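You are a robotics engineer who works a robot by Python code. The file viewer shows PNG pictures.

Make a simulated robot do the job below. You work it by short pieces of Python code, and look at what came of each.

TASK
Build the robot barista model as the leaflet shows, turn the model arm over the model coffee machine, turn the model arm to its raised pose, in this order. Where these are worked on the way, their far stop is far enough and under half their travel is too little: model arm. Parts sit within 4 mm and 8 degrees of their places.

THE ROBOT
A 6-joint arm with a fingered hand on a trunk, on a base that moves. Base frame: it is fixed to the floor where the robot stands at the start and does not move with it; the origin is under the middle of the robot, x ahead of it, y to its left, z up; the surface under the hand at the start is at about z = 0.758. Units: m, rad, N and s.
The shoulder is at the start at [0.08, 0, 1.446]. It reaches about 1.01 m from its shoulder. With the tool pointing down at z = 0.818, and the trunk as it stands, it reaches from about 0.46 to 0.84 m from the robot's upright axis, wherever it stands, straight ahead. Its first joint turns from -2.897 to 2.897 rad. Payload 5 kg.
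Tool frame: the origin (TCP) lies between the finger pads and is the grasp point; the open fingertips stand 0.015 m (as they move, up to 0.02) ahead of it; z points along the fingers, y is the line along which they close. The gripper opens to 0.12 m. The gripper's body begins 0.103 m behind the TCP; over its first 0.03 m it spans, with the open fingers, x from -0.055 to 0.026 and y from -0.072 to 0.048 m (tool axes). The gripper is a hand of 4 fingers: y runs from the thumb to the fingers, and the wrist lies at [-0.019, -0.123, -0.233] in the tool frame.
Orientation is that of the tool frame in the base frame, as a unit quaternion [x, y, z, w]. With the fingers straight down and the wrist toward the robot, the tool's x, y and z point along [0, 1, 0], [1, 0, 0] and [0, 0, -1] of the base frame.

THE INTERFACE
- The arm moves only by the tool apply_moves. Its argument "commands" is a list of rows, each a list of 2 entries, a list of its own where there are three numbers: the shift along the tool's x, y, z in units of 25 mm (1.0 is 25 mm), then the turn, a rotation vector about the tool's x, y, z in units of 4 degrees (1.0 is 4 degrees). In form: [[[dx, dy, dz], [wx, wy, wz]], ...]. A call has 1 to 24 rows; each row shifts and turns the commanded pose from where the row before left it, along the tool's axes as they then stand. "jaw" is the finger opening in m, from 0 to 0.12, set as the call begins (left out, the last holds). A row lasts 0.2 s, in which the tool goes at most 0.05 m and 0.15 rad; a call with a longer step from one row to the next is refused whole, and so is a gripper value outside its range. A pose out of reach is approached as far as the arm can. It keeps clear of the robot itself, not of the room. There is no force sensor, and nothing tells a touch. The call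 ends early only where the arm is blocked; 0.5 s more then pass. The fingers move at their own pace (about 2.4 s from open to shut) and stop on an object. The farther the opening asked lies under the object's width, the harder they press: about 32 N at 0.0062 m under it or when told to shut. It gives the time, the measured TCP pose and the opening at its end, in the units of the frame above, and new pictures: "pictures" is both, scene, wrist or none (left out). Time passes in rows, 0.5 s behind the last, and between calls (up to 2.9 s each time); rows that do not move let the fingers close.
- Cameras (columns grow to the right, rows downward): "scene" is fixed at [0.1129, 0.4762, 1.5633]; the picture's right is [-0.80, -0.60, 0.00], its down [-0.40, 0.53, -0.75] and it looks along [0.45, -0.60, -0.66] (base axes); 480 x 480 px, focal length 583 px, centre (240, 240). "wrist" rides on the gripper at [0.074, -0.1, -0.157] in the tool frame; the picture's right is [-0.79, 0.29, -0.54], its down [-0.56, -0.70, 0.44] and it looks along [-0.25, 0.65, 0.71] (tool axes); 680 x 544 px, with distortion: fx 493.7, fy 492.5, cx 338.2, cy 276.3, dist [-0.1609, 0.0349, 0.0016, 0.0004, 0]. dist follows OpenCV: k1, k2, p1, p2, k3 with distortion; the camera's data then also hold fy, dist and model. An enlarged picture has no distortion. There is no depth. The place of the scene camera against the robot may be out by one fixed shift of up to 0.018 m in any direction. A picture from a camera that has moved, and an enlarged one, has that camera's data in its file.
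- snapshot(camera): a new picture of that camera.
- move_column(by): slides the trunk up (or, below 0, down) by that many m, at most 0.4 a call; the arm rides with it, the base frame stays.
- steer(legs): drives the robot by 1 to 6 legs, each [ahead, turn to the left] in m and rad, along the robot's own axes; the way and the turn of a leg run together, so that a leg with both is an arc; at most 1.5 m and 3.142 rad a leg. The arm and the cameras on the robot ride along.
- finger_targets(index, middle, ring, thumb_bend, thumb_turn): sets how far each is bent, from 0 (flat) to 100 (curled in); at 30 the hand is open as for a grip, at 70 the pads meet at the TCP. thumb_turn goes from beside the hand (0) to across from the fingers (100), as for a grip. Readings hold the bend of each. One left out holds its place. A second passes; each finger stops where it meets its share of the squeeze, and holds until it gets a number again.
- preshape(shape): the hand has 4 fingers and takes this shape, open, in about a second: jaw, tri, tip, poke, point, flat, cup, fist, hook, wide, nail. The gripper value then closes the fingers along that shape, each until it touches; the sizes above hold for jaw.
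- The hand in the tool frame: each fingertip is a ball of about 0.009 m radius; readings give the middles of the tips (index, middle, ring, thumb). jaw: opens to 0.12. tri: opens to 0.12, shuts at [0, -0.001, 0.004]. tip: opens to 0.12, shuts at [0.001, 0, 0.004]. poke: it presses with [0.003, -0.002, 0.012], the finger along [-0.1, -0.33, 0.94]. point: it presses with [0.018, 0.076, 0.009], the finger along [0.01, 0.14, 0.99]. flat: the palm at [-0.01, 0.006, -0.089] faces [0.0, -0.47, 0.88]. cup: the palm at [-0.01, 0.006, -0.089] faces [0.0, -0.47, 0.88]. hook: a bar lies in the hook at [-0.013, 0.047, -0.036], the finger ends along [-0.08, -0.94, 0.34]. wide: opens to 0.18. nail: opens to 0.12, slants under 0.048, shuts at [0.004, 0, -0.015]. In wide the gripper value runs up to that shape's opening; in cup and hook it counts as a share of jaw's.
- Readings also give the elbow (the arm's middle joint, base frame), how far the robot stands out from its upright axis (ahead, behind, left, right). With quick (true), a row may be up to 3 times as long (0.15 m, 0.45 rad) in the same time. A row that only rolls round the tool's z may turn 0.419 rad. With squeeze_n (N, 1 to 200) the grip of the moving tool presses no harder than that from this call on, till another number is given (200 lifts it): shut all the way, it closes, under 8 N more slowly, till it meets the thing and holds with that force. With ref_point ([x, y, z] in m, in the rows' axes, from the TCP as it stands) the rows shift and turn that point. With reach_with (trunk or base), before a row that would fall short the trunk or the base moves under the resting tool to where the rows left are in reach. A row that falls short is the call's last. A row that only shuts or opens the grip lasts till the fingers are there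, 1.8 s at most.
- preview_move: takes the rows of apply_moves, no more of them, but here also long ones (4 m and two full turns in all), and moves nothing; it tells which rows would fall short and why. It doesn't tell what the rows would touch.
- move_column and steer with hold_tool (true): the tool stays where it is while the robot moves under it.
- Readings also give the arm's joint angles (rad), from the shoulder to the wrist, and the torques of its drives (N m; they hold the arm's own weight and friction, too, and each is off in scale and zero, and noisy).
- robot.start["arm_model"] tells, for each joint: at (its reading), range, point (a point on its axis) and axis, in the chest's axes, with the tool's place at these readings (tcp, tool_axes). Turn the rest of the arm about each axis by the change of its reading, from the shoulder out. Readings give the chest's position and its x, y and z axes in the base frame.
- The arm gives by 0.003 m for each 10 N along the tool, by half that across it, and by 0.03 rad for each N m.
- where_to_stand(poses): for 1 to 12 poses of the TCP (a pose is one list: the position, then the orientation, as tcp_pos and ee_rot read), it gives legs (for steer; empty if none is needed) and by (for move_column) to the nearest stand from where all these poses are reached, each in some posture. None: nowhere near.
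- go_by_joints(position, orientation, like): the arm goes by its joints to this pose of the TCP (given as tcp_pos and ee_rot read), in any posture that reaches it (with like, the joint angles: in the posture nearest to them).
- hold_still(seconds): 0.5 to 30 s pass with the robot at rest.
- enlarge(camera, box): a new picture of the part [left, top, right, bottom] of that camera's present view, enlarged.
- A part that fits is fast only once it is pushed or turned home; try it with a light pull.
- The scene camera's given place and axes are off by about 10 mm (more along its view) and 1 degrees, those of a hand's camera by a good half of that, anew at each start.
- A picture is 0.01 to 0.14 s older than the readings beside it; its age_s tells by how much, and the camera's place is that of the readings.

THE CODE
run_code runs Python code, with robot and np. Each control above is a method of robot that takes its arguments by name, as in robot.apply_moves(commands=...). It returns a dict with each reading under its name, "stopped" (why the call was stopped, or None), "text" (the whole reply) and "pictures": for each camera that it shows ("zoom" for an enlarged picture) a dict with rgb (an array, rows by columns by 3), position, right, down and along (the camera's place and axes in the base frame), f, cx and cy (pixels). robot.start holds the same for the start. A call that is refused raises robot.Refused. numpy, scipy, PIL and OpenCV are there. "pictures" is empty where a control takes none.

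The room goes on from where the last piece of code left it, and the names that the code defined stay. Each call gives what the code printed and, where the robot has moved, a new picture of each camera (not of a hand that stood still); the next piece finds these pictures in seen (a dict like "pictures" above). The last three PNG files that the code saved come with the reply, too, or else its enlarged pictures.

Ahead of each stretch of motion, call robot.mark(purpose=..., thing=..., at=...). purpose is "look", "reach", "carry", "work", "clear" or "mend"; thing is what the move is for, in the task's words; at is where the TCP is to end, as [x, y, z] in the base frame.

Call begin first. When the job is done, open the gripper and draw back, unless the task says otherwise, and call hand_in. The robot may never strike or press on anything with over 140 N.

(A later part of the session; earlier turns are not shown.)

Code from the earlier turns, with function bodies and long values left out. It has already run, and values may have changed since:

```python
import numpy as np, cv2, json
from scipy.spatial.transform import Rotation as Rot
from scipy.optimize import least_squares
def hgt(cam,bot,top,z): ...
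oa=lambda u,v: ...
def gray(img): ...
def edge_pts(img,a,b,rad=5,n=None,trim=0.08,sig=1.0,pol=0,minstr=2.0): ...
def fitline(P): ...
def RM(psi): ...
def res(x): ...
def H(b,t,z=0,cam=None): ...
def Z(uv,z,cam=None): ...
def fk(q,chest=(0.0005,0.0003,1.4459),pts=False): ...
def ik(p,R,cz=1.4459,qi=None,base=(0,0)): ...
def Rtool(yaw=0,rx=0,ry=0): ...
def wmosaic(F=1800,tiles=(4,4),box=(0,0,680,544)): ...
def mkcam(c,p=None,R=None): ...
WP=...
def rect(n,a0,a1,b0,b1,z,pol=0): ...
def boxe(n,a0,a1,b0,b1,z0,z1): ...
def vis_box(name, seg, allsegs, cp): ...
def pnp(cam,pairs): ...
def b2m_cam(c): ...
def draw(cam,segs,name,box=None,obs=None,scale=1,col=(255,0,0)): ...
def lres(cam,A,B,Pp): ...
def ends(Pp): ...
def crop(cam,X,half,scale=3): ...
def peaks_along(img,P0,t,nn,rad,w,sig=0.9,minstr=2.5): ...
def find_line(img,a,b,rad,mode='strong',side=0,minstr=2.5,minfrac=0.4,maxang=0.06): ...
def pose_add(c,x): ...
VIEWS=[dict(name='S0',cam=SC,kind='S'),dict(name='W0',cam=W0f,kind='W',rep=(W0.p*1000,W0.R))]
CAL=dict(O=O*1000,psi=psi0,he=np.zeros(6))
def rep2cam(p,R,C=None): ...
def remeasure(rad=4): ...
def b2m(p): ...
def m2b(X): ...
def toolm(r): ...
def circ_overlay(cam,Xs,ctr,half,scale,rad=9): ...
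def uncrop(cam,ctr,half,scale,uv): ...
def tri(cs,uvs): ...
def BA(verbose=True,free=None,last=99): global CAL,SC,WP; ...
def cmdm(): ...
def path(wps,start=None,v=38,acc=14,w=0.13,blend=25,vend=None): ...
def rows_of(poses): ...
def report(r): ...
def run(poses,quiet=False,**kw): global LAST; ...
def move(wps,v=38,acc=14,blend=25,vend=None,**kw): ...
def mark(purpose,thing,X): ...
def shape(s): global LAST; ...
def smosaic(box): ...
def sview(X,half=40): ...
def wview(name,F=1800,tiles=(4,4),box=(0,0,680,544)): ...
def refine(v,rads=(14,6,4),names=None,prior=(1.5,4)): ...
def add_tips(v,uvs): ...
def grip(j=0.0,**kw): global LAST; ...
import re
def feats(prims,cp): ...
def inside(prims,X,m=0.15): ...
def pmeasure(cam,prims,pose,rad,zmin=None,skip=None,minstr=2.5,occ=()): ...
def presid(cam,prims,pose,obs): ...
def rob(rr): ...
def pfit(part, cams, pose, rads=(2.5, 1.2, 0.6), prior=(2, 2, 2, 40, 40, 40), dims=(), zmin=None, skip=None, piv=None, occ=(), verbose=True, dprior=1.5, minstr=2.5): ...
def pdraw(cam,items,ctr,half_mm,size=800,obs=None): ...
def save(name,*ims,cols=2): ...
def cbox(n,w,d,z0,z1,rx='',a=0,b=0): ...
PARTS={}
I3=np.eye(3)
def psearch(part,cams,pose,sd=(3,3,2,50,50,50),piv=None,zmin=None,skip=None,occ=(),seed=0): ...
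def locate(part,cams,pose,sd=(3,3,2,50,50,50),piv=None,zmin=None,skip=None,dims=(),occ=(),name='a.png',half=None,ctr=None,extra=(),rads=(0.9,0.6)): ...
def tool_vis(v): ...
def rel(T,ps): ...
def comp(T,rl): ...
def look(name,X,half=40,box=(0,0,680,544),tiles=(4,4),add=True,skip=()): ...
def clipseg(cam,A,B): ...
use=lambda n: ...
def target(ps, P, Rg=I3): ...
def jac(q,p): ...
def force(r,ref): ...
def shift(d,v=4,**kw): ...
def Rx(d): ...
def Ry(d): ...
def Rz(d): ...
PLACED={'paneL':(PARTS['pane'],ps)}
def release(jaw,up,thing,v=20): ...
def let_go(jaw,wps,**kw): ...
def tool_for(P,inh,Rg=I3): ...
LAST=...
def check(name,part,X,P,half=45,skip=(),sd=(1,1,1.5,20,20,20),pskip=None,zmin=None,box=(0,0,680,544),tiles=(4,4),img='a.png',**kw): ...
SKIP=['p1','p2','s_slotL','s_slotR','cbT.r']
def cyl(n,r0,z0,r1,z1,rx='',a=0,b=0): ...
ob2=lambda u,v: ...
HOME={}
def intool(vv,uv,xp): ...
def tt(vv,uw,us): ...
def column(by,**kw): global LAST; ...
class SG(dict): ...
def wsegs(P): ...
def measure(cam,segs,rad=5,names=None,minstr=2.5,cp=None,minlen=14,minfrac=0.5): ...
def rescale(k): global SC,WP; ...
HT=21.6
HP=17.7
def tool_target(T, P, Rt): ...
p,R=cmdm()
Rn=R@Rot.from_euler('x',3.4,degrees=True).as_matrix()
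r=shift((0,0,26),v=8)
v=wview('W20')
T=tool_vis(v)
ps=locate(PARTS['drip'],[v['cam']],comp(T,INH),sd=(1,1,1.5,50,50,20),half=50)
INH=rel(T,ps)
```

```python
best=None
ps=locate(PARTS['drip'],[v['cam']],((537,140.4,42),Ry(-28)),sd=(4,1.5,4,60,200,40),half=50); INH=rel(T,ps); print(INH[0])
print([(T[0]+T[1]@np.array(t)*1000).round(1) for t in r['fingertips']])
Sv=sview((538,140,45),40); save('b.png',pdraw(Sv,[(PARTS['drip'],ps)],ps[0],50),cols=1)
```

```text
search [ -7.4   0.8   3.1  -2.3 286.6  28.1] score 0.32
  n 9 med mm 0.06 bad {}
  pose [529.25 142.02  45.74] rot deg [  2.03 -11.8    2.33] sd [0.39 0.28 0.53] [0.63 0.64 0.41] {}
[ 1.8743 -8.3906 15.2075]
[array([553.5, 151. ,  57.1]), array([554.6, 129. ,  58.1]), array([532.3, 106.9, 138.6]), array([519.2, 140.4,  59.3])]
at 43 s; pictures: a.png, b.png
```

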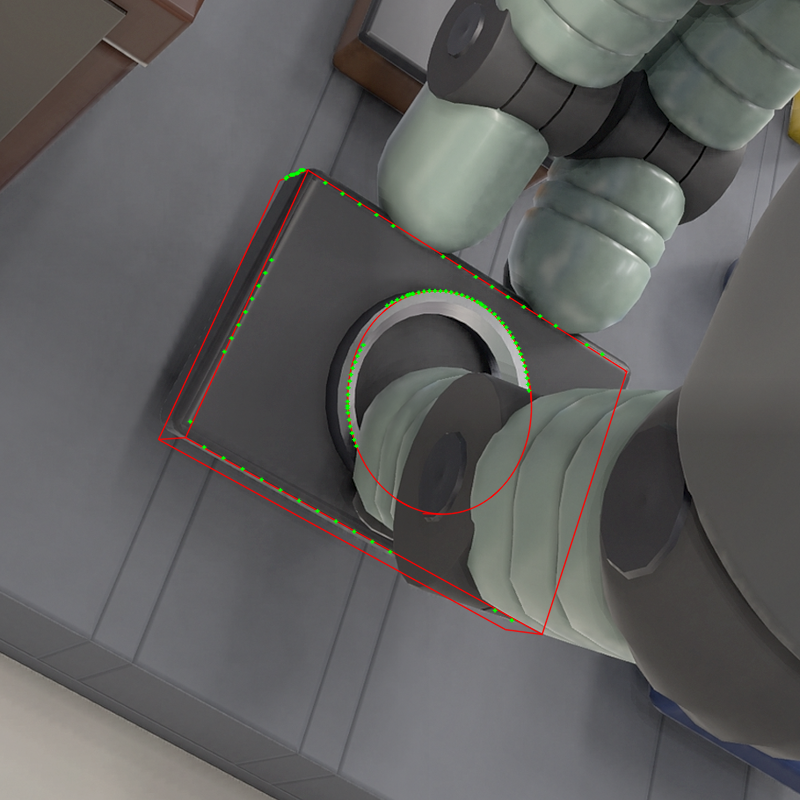

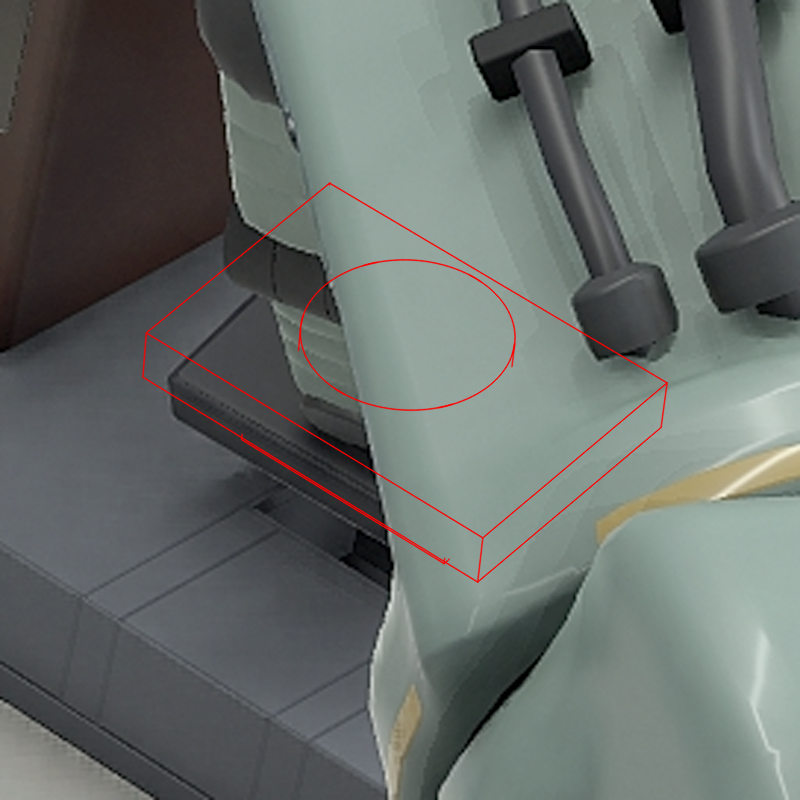

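```python
def unp(cam,ctr,half_mm,uv,size=800):
    ctr=np.array(ctr,float); k=cam.f/np.dot(ctr-cam.p,cam.R[:,2]); half=int(half_mm*k); uv0=cam.proj(ctr)
    return np.array([int(uv0[0]-half),int(uv0[1]-half)])+np.array(uv)/(size/(2*half))
def ppnp(pairs,pose):
    def un(x): return pose[0]+x[:3],Rot.from_rotvec(x[3:]/30).as_matrix()@pose[1]
    def f(x):
        p,R=un(x); return np.concatenate([(c.proj(p+R@np.array(X,float))-uv)*np.linalg.norm(p-c.p)/c.f for c,X,uv in pairs]+[x*0.01])
    s=least_squares(f,np.zeros(6)); print('  pnp res',s.fun[:-6].round(1)); return un(s.x)
cw=v['cam']; cc=ps[0]+PARTS['drip']['c']
pp=ppnp([(cw,(17.3,26.2,7.6),unp(cw,cc,50,(312,170))),(cw,(-17.3,26.2,7.6),unp(cw,cc,50,(180,425))),(cw,(17.3,-26.2,7.6),unp(cw,cc,50,(630,372))),(Sv,(-17.3,26.2,7.6),unp(Sv,ps[0],50,(172,380))),(Sv,(-17.3,26.2,0.4),unp(Sv,ps[0],50,(172,415)))],ps)
ps=locate(PARTS['drip'],[Sv,cw],pp,sd=(1,1,1,30,50,20),half=50); INH=rel(T,ps); print(INH[0])
for t in r['fingertips']: print((ps[1].T@(T[0]+T[1]@np.array(t)*1000-ps[0])).round(1))
```

```text
pnp res [ 0.1  0.1 -0.  -0.  -0.1 -0.1 -0.2 -0.2  0.2  0.2]
  search [ -0.3   0.3   0.8  -9.5 -16.3  -4.9] score 0.21
  n 4 med mm 0.16 bad {}
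  n 11 med mm 0.07 bad {'bodyB.b': -0.4}
  pose [533.14 140.13  41.91] rot deg [ -1.03 -20.05   0.99] sd [0.12 0.1  0.2 ] [0.44 0.41 0.25] {}
[ 0.0138 -4.4976 19.0515]
[24.5 10.3  7.5]
[ 25.5 -11.7   7.7]
[ 31.7 -35.2  90.6]
[-7.1  0.1 21.1]
at 43 s; pictures: a.png
```

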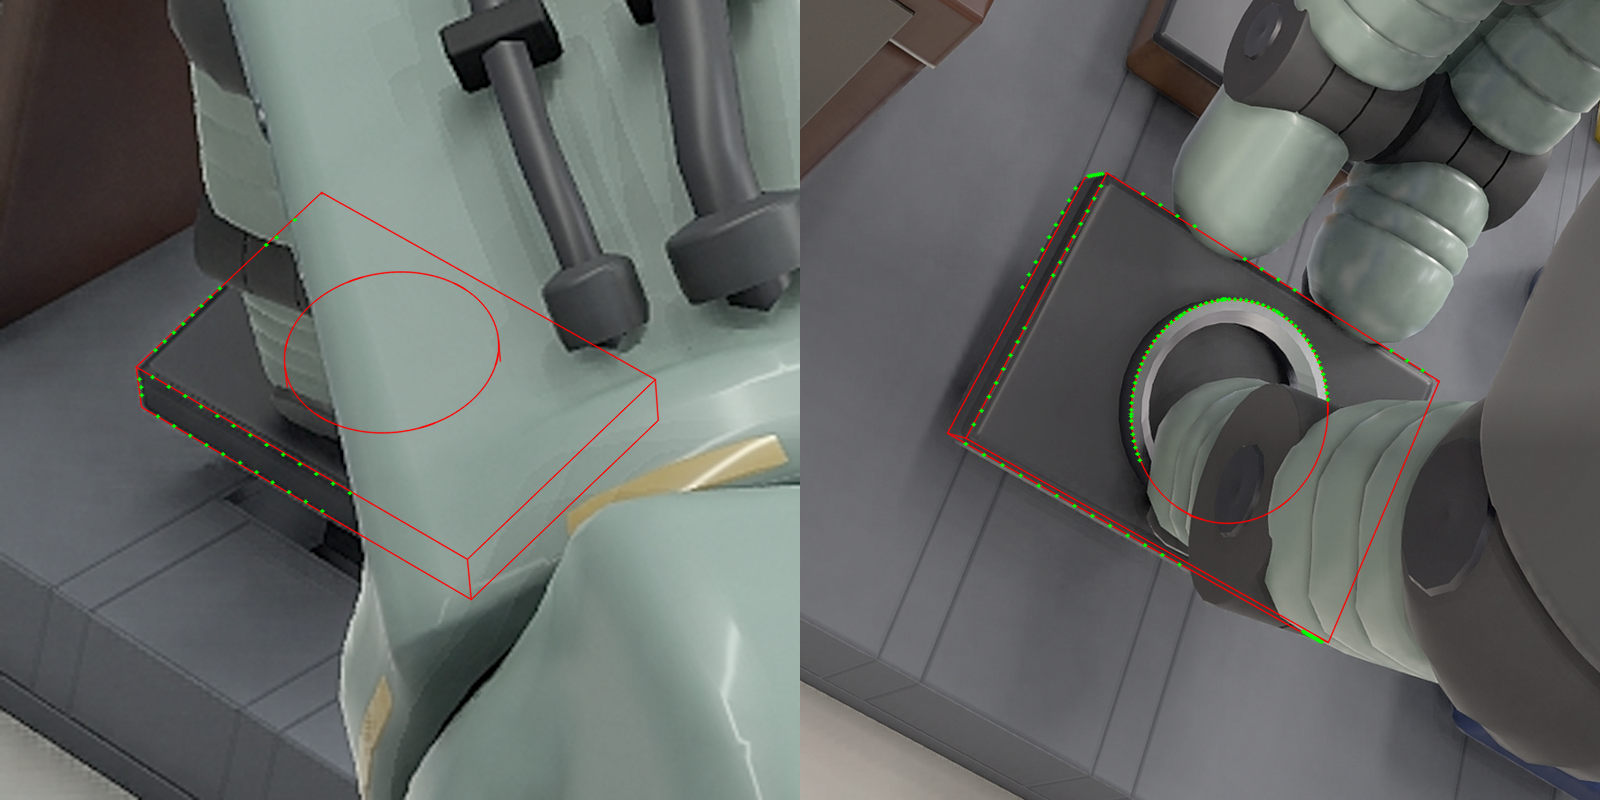

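```python
for z in (45,33,18):
    pt,Rt=tool_for((293,125.1,z),INH)
    for cz in (1.30,1.36,1.42):
        q,e=ik(m2b(pt),RM(CAL['psi'])@Rt,cz,np.array(LAST['joint angles'])); print(z,cz,pt.round(1),q.round(2),round(e*1000,1))
```

```text
45 1.3 [303.8 124.7  61.4] [ 0.61  0.41  0.    1.64 -0.29 -1.92  1.12] 0.0
45 1.36 [303.8 124.7  61.4] [ 0.61  0.36  0.    1.52 -0.28 -1.77  1.17] 0.0
45 1.42 [303.8 124.7  61.4] [ 0.61  0.35  0.    1.38 -0.28 -1.61  1.21] 0.0
33 1.3 [303.8 124.7  49.4] [ 0.61  0.4   0.    1.62 -0.29 -1.89  1.13] 0.0
33 1.36 [303.8 124.7  49.4] [ 0.61  0.36  0.    1.5  -0.28 -1.74  1.18] 0.0
33 1.42 [303.8 124.7  49.4] [ 0.61  0.34  0.    1.34 -0.28 -1.58  1.22] 0.0
18 1.3 [303.8 124.7  34.4] [ 0.61  0.38  0.    1.59 -0.29 -1.86  1.14] 0.0
18 1.36 [303.8 124.7  34.4] [ 0.61  0.35  0.    1.46 -0.28 -1.7   1.19] 0.0
18 1.42 [303.8 124.7  34.4] [ 0.61  0.35  0.    1.3  -0.28 -1.54  1.23] 0.0
at 43 s; pictures: none, as the robot has not moved
```

```python
pt,Rt=tool_for((293,125.1,33),INH); off=np.array([-0.7,0.3,-0.6]); p,R=cmdm()
r=move([(p+[-25,0,8],R),(pt+off+[0,0,18],Rt),(pt+off,Rt,10)],v=26,acc=7,blend=18)
v,Sv,T=look('W21',(293,125,35),40,skip=['s_drip'])
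ps=locate(PARTS['drip'],[Sv,v['cam']],comp(T,INH),sd=(1.5,1.5,1.5,50,70,40),half=50); INH=rel(T,ps); print(INH[0])
```

```text
t=46.1 stop=None tcp=[303.  127.5  50. ] err=[-0.1  2.5  1.2] rerr=[ 0.  4. -4.] open=17.6 chest=1.3003 q=[0.607, 0.398, 0.0, 1.614, -0.29, -1.894, 1.136]
   tips [[12.6, 15.9, 3.5], [-11.1, 15.9, 3.0], [-32.6, -5.2, -77.8], [1.0, -18.7, 3.2]] tq [-0.18, 21.17, -0.75, 9.25, -0.69, 0.48, 0.06]
W21 n 28 med 0.19 bad {'plateT.b#0': 4.3, 'trT.l#2': -3.7, 'trT.l#3': -3.7, 's_tank.r': 2.6, 'front.x#5': -4.4, 'front.x#6': -3.8} dp [-0.72  0.05  1.34] dr [ 0.5 -1.7 -1.6] sd [0.11 0.11 0.09 0.46 0.19 0.19]
  tool vis [303.66 125.58  49.92] vs cmd [0.6  0.58 1.17] [-2.6  3.4 -2.9]
  search [ -1.3  -0.3   0.7  31.8 -15.9   0.2] score 0.36
  n 13 med mm 0.15 bad {'bodyT.r': 0.7}
  n 11 med mm 0.11 bad {'ringS.1': -0.4}
  pose [291.6  125.8   34.11] rot deg [ 2.17 -0.94 -0.05] sd [0.06 0.09 0.09] [0.32 0.39 0.16] {}
[-0.1817 -5.8384 19.0028]
at 46 s; pictures: scene, wrist, a.png
```

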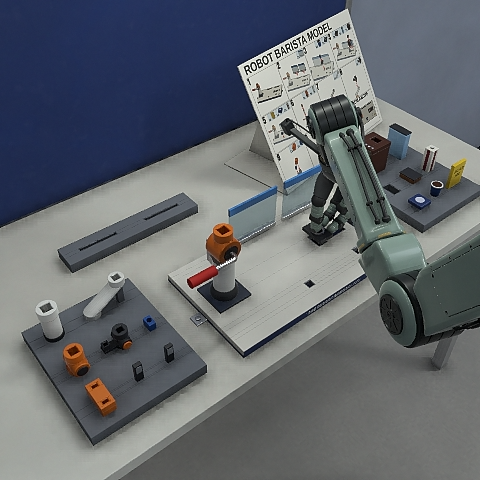

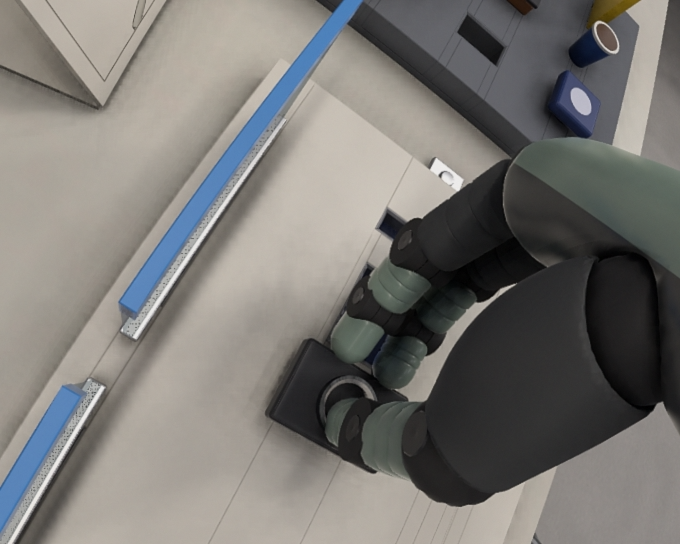

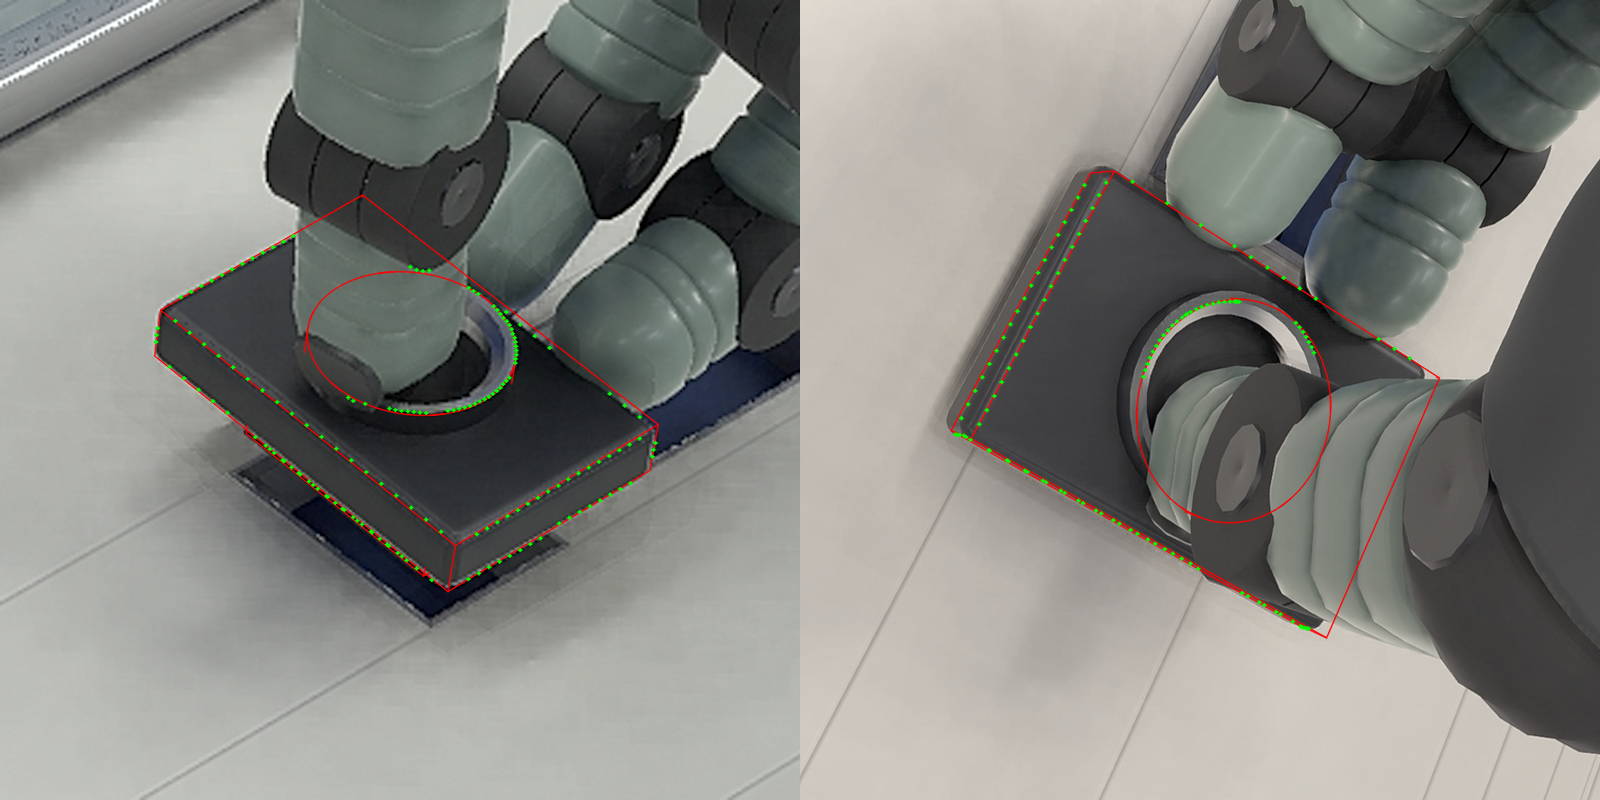

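```python
def refine(v,rads=(16,8,5,4),names=None,prior=(1.2,3.5),verbose=True):
    sg=wsegs(WP); c0=mkcam(v['cam'],*rep2cam(*v['rep'])); okn=lambda n:use(n) and not any(n.startswith(x) for x in SKIP+list(v.get('skip',()))) and (names is None or names(n))
    v['cam']=c0; rng=np.random.default_rng(0)
    for it,rad in enumerate(rads):
        v['obs']=measure(v['cam'],sg,rad,okn); E={n:ends(Pp) for n,Pp in v['obs'].items()}
        if not E: print('no landmarks'); v['cov']=np.diag(np.repeat(prior,3)**2); return
        A=np.array([sg[n][0] for n in E]); B=np.array([sg[n][1] for n in E]); Q=np.array(list(E.values()))
        def rs_(c):
            nr=np.cross((A-c.p)@c.R,(B-c.p)@c.R); nr/=np.hypot(nr[:,0],nr[:,1])[:,None]
            return ((Q[...,0]-c.cx)*nr[:,:1]+(Q[...,1]-c.cy)*nr[:,1:2]+c.f*nr[:,2:]).ravel()
        def f(x,sig):
            c=pose_add(v['cam'],x); return np.r_[rob(rs_(c)/sig),(c.p-c0.p)/prior[0],Rot.from_matrix(c.R@c0.R.T).as_rotvec()*1000/prior[1]]
        best=None
        for k in range(12 if it<3 else 1):
            x=np.zeros(6) if k==0 else rng.normal(size=6)*np.repeat(prior,3)*0.7
            for sig in ((2.0,0.6) if it<3 else (0.6,)): s=least_squares(f,x,args=(sig,),max_nfev=25); x=s.x
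            if best is None or s.cost<best.cost: best=s
        s=best; v['cam']=pose_add(v['cam'],s.x)
    v['cov']=np.linalg.inv(s.jac.T@s.jac)
    rs={n:float(lres(v['cam'],*sg[n],Pp).mean()) for n,Pp in v['obs'].items()}
    if verbose: print(v['name'],'n',len(rs),'med',np.median(np.abs(list(rs.values()))).round(2),'bad',{n:round(x,1) for n,x in rs.items() if abs(x)>1.5},'dp',(v['cam'].p-c0.p).round(2),'dr',(Rot.from_matrix(v['cam'].R@c0.R.T).as_rotvec()*1000).round(1),'sd',np.sqrt(np.diag(v['cov'])).round(2))
# the placed panes' top bands become landmarks
_ws3=wsegs
def wsegs(P):
    d=_ws3(P)
    for nm,key in (('qL','paneL'),('qR','paneR')):
        pt_,(p,R)=PLACED[key]; D=pt_['d']
        for n,(A,B) in rect(nm,-D['L']/2,D['L']/2,-D['t']/2,D['t']/2,D['z1']).items():
            if n[-1] in 'fb': d[n]=(p+R@A+[0,P[nm+'_b'],P[nm+'_z']],p+R@B+[0,P[nm+'_b'],P[nm+'_z']])
    return d
WP.update(qL_b=0,qL_z=0,qR_b=0,qR_z=0)
for vv in VIEWS[:-1]: vv['skip']=list(vv.get('skip',[]))+(['qR'] if vv['name'] in('W9',) else ['qL','qR'])
v['skip']=['p1','p2','s_slotL','s_slotR','cbT.r','s_drip','qL','qR']
refine(v); draw(v['cam'],wsegs(WP),'b.png',(0,0,2870,2280),v['obs'],0.6);
```

```text
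W21 n 27 med 0.16 bad {'plateT.b#0': 1.6, 'trT.l#2': -3.0, 'trT.l#3': -3.7, 's_tank.r': 2.5, 'front.x#6': -3.8} dp [-0.75  0.03  1.36] dr [ 0.6 -1.7 -1.6] sd [0.12 0.12 0.1  0.52 0.23 0.21]
at 46 s; pictures: b.png
```

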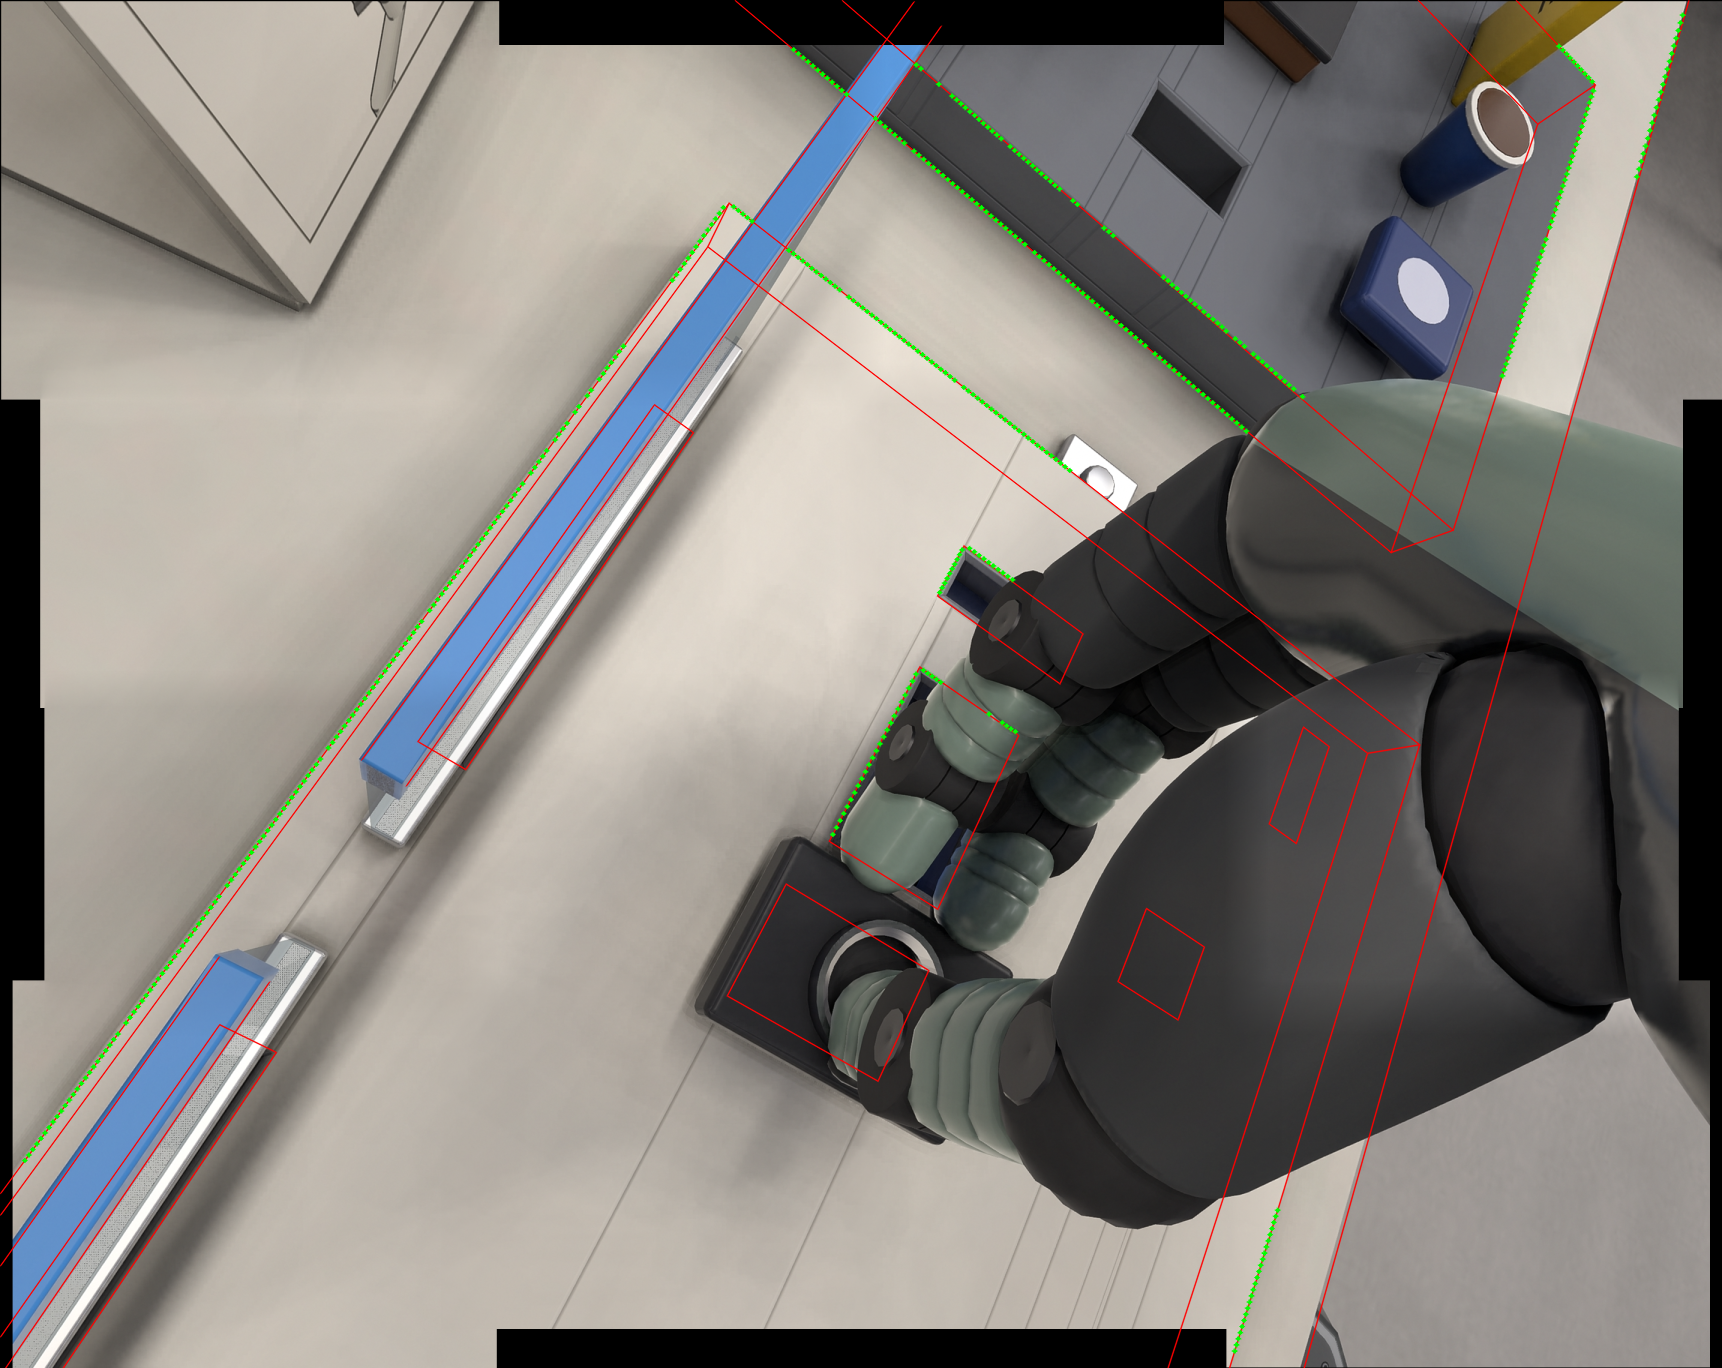

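```python
_feats=feats; _inside=inside
def feats(prims,cp):
    F=_feats([p for p in prims if p[0]!='rbox'],cp)
    for pr in prims:
        if pr[0]!='rbox': continue
        r=pr[9]; lo=np.array(pr[2:8:2],float)+r; hi=np.array(pr[3:8:2],float)-r; ctr=(lo+hi)/2
        for n,(A,B) in boxe(pr[1],lo[0],hi[0],lo[1],hi[1],lo[2],hi[2]).items():
            if not re.search(pr[8],n[len(pr[1]):]): continue
            t=(B-A)/np.linalg.norm(B-A); out=np.sign(np.round((A+B)/2-ctr,6)); d=cp-A; d-=t*(d@t); D=np.linalg.norm(d); d/=D; e=np.cross(t,d); e*=1 if e@out>=0 else -1
            nrm=d*r/D+e*np.sqrt(1-(r/D)**2); F[n]=A+nrm*r+np.linspace(0,1,21)[:,None]*(B-A)
    return F
def inside(prims,X,m=0.15):
    ins=_inside([p for p in prims if p[0]!='rbox'],X,m)
    for pr in prims:
        if pr[0]!='rbox': continue
        r=pr[9]; lo=np.array(pr[2:8:2],float)+r; hi=np.array(pr[3:8:2],float)-r
        ins|=np.linalg.norm(X-np.clip(X,lo,hi),axis=-1)<r-0.08
    return ins
def rbox(n,w,d,z0,z1,r,rx='',a=0,b=0): return ('rbox',n,a-w/2,a+w/2,b-d/2,b+d/2,z0,z1,rx,r)
PARTS['drip']['d'].update(w=36,d=54,h=8,r=1.8,ro=13,rh=12,ri=10,zi=10)
PARTS['drip']['f']=lambda D:[rbox('body',D['w'],D['d'],0,D['h'],D['r']),cyl('ring',D['ro'],D['h'],D['ro'],D['rh'],'T'),cbox('peg',D['pw'],D['pd'],-D['ph'],0,'B|V')]
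V={vv['name']:vv for vv in VIEWS}
cs=[VIEWS[0]['cam'],V['W17']['cam']]
pp,OB=pfit(PARTS['drip'],cs,((538,140.3,HT),I3),rads=(1.0,0.6),prior=(1,1,.01,.1,.1,3),dims=('w','d','h','r','ro','rh'),zmin=HT,dprior=0.5)
save('b.png',*[pdraw(c,[(PARTS['drip'],pp)],pp[0],40,obs=o) for c,o in zip(cs,OB)])
T=tool_vis(v)
ps=locate(PARTS['drip'],[Sv,v['cam']],ps,sd=(1.5,1.5,1.5,50,50,30),half=45); INH=rel(T,ps); print(INH[0])
```

```text
n 10 med mm 0.06 bad {'ringT.0': 0.7}
  n 10 med mm 0.02 bad {}
  pose [537.62 140.15  21.6 ] rot deg [-0.    0.    0.02] sd [0.06 0.06 0.01] [0.01 0.01 0.13] {'w': (35.73, 0.17), 'd': (53.75, 0.15), 'h': (8.75, 0.19), 'r': (1.7, 0.19), 'ro': (12.98, 0.04), 'rh': (12.88, 0.11)}
  search [ 0.4  0.8 -1.5 -6.5 16.8 -2.4] score 0.38
  n 8 med mm 0.12 bad {'ringT.0': -0.4}
  n 11 med mm 0.04 bad {'bodyB.l': 0.4}
  pose [291.77 126.64  32.55] rot deg [ 1.73  0.61 -0.11] sd [0.07 0.08 0.1 ] [0.31 0.34 0.17] {}
[ 0.6494 -5.1339 20.4261]
at 46 s; pictures: b.png, a.png
```

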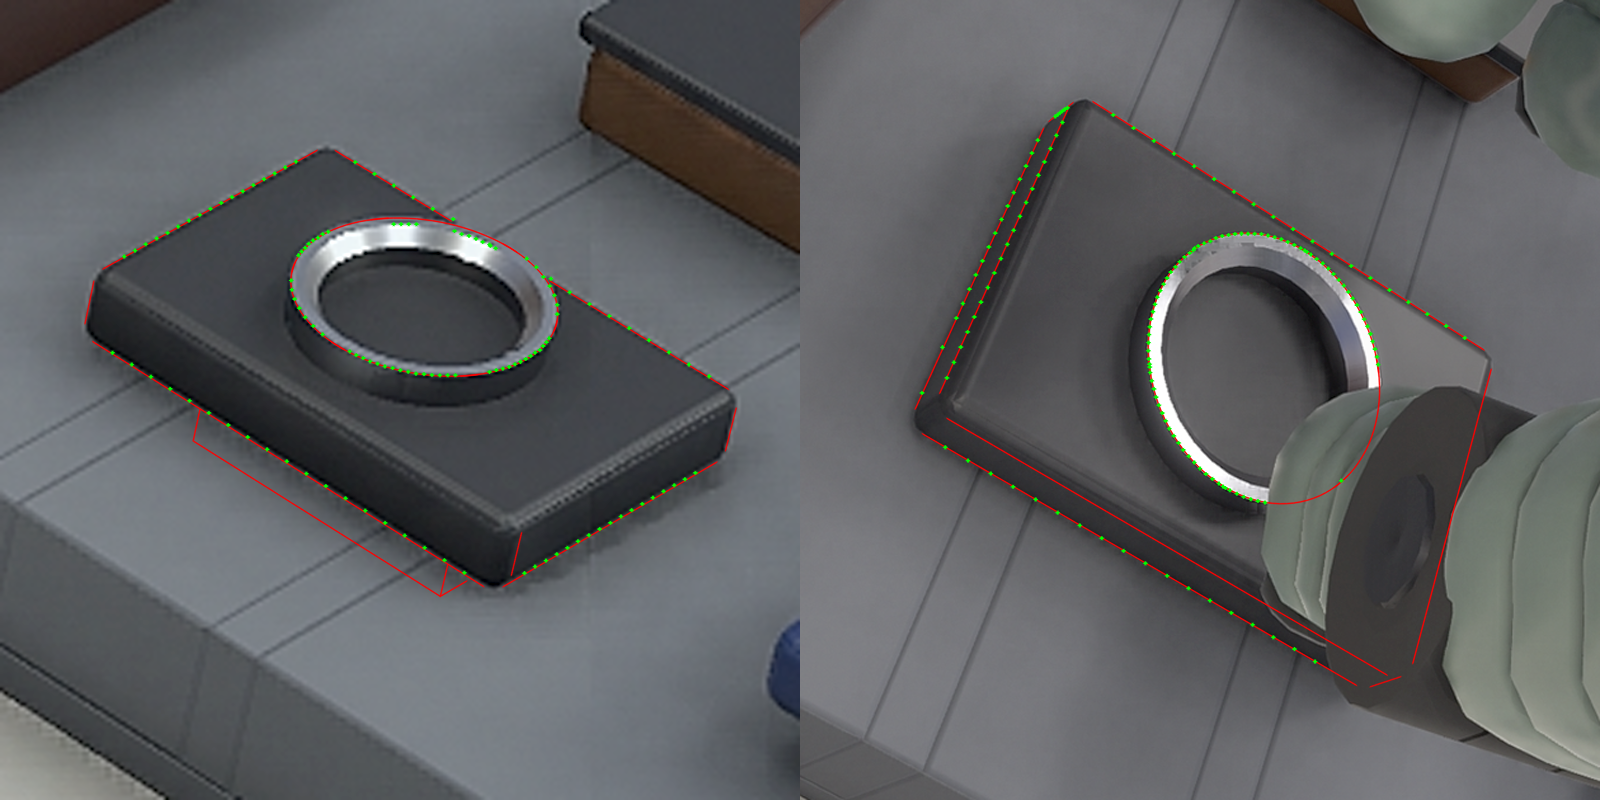

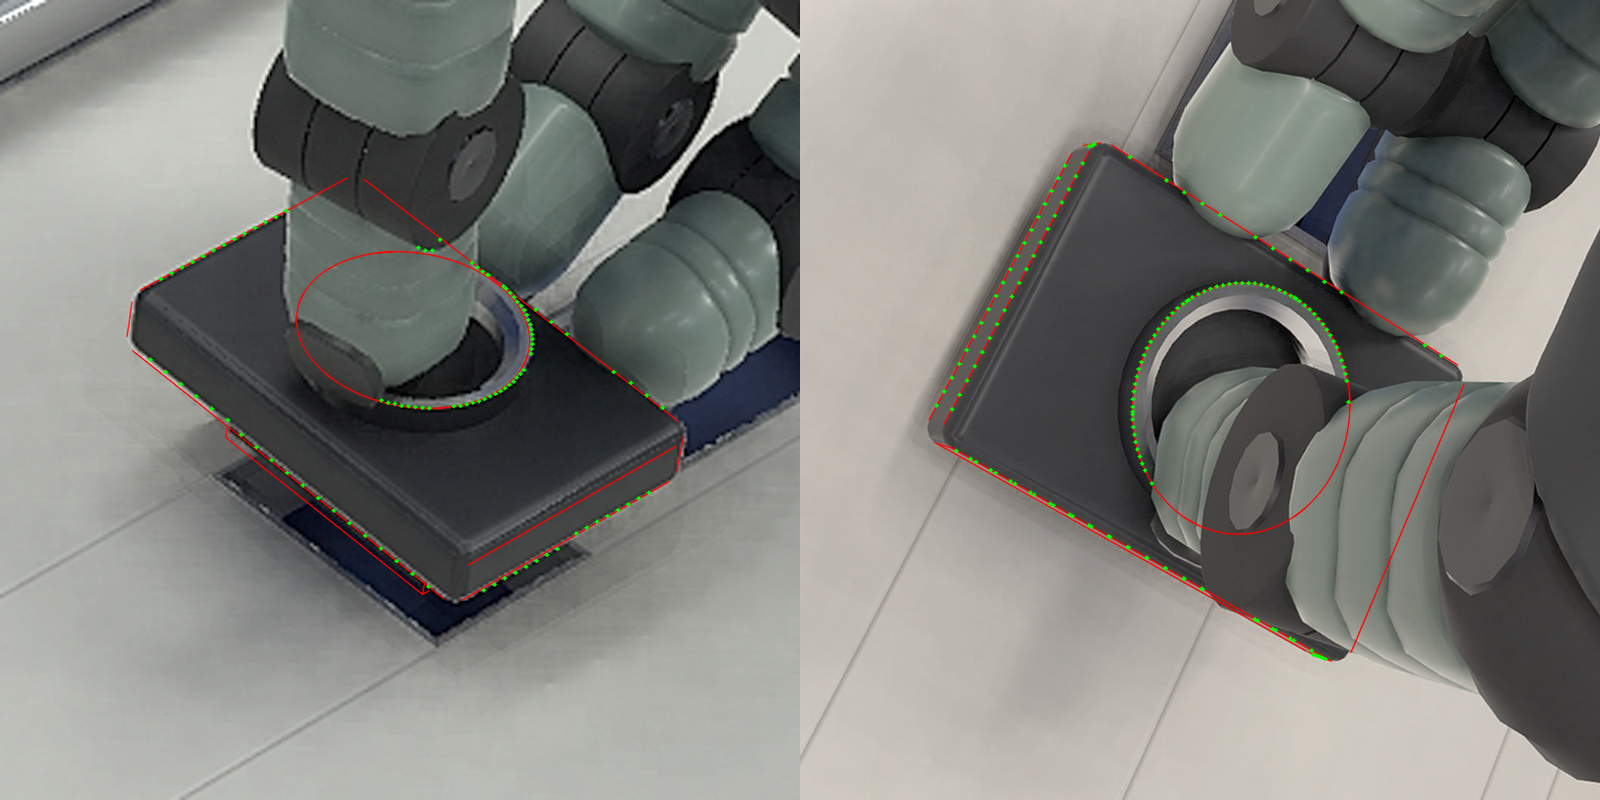

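```python
def sock(n): return np.array([WP[f's_{n}_a'],WP[f's_{n}_b'],HP])
def insert(ps,P,zin,zm,v1=4,v2=4,Rg=I3,**kw):
    P=np.array(P,float); t1=target(ps,P+[0,0,zm],Rg); t2=target(ps,P+[0,0,zin],Rg)
    return move([(*t1,v1),(*t2,v2)],v=4,blend=1,vend=2,**kw)
ref=LAST; mark('work','drip tray',target(ps,sock('drip'))[0])
r=insert(ps,sock('drip'),1.0,12); print(force(r,ref))
ps,T,v,Sv=check('W22',PARTS['drip'],(293,125,30),(sock('drip')+[0,0,2.5],I3),half=40,skip=['s_drip','qL','qR'],sd=(1,1,2,40,50,20),zmin=HP); print(rel(T,ps)[0])
```

```text
t=47.2 stop=None tcp=[304.2 125.3  37.1] err=[0.2 1.3 2. ] rerr=[ 7. -0.  3.] open=17.0 chest=1.3004 q=[0.6, 0.396, 0.0, 1.576, -0.309, -1.868, 1.131]
   tips [[11.0, 15.3, 4.2], [-11.1, 15.9, 3.0], [-32.6, -5.2, -77.8], [1.0, -18.7, 3.2]] tq [1.09, 18.7, -0.57, 7.99, -0.92, 0.37, 0.08]
[-1.3118  0.5253  3.9311]
W22 n 25 med 0.24 bad {'plateT.b#0': 1.8, 'trT.l#2': -3.3, 'trT.l#3': -3.7, 's_tank.r': 2.4, 'front.x#6': -3.9} dp [-1.05  0.33 -0.29] dr [-0.7 -1.2 -2.3] sd [0.14 0.13 0.13 0.61 0.22 0.22]
  tool vis [304.73 124.48  36.96] vs cmd [0.74 0.45 1.89] [ 5.4 -0.6  4. ]
  search [ 0.1 -0.2 -1.1 -4.3 -8.4 -2.2] score 0.4
  n 8 med mm 0.1 bad {}
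  n 11 med mm 0.04 bad {'bodyB.b': -0.5}
  pose [292.84 124.95  19.07] rot deg [ 0.05 -0.18 -0.1 ] sd [0.07 0.09 0.09] [0.32 0.35 0.17] {}
[ 0.5667 -5.2816 20.8209]
at 47 s; pictures: scene, wrist, a.png
```

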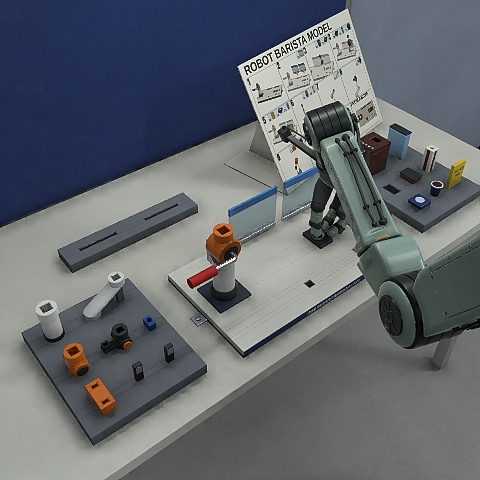

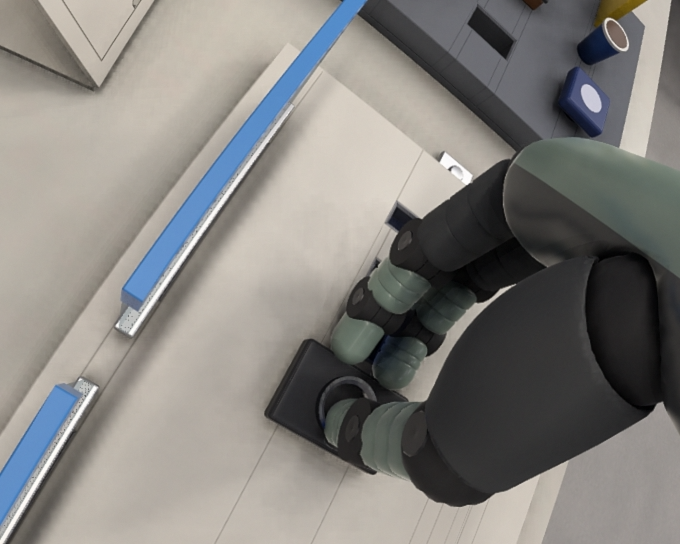

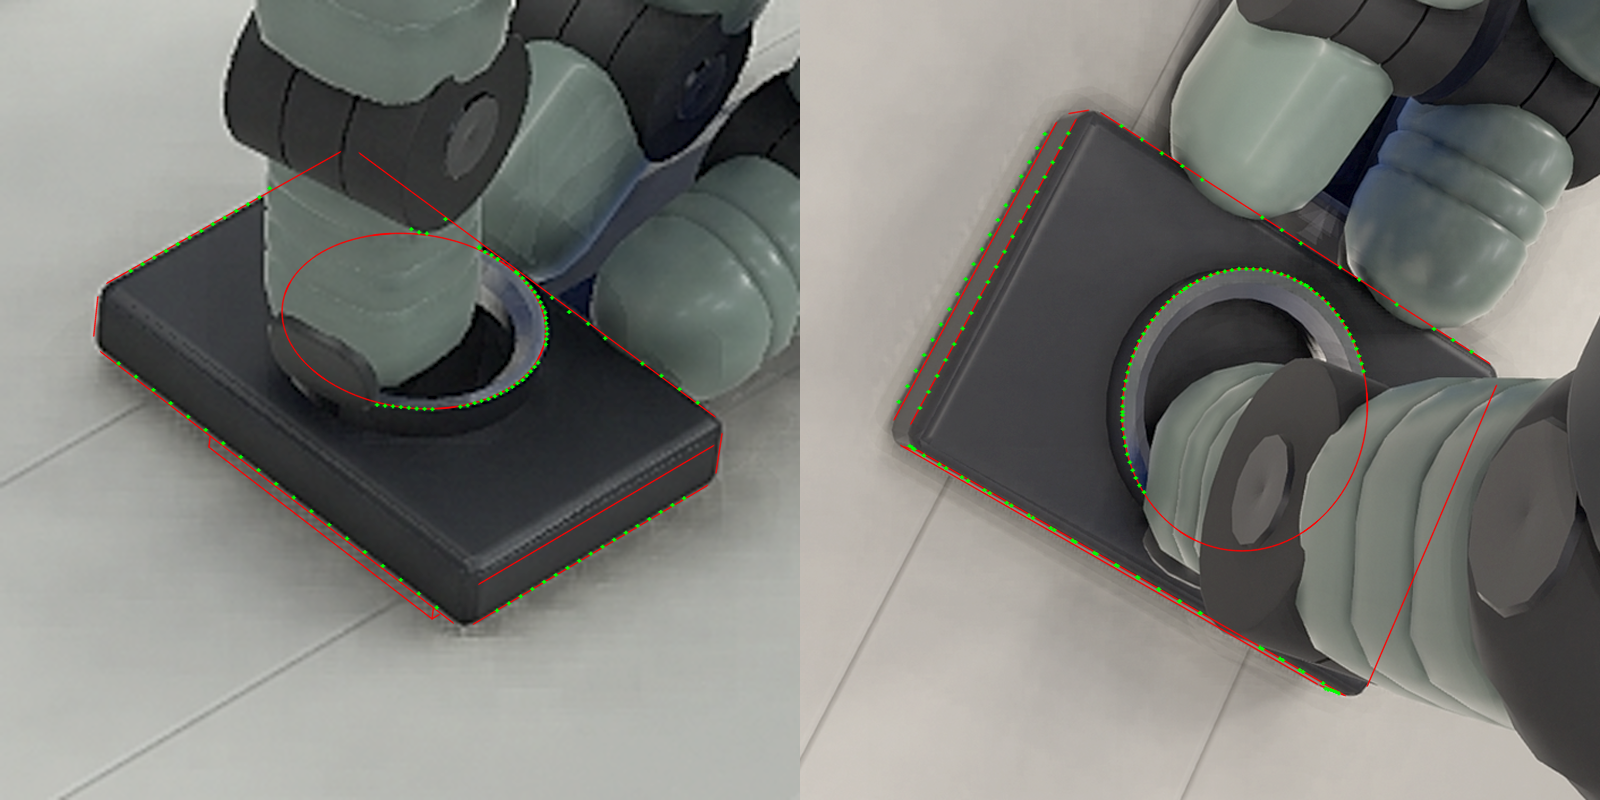

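```python
p,R=cmdm(); r=move([(p+[0,0,-8],Ry(-1.5)@R)],v=3,vend=2); print(force(r,ref))
ps,T,v,Sv=check('W23',PARTS['drip'],(293,125,30),(sock('drip')+[0,0,0.7],I3),half=40,skip=['s_drip','qL','qR'],sd=(1,1,1.5,40,50,20),zmin=HP); print(rel(T,ps)[0])
```

```text
t=48.0 stop=None tcp=[304.8 123.6  36. ] err=[ 0.8 -0.4  8.9] rerr=[13.  6.  0.] open=17.1 chest=1.3026 q=[0.592, 0.391, 0.0, 1.576, -0.326, -1.854, 1.14]
   tips [[10.7, 14.8, 4.2], [-11.7, 15.2, 4.5], [-32.6, -5.2, -77.8], [0.7, -19.3, 3.2]] tq [1.15, 13.27, -0.65, 3.87, -0.6, 0.14, -0.05]
[-1.7296  0.1926 15.0598]
W23 n 24 med 0.21 bad {'trT.l#2': -3.1, 'trT.l#3': -3.2, 's_tank.r': 2.3, 's_tank.b': -3.5} dp [ 0.28  0.4  -0.19] dr [-3.2  0.8  1.2] sd [0.15 0.15 0.14 0.67 0.22 0.22]
  tool vis [305.88 124.22  35.35] vs cmd [1.9  0.19 8.28] [8.2 6.9 2.1]
  search [ -0.1  -0.2  -0.1  -2.3 -17.7   1. ] score 0.42
  n 9 med mm 0.11 bad {'bodyT.f': 0.6}
  n 12 med mm 0.04 bad {'bodyB.l': 0.5}
  pose [292.6  124.92  18.28] rot deg [ 0.05 -0.13  0.03] sd [0.07 0.09 0.09] [0.31 0.36 0.16] {}
[ 0.6624 -7.2516 20.3801]
at 48 s; pictures: scene, wrist, a.png
```

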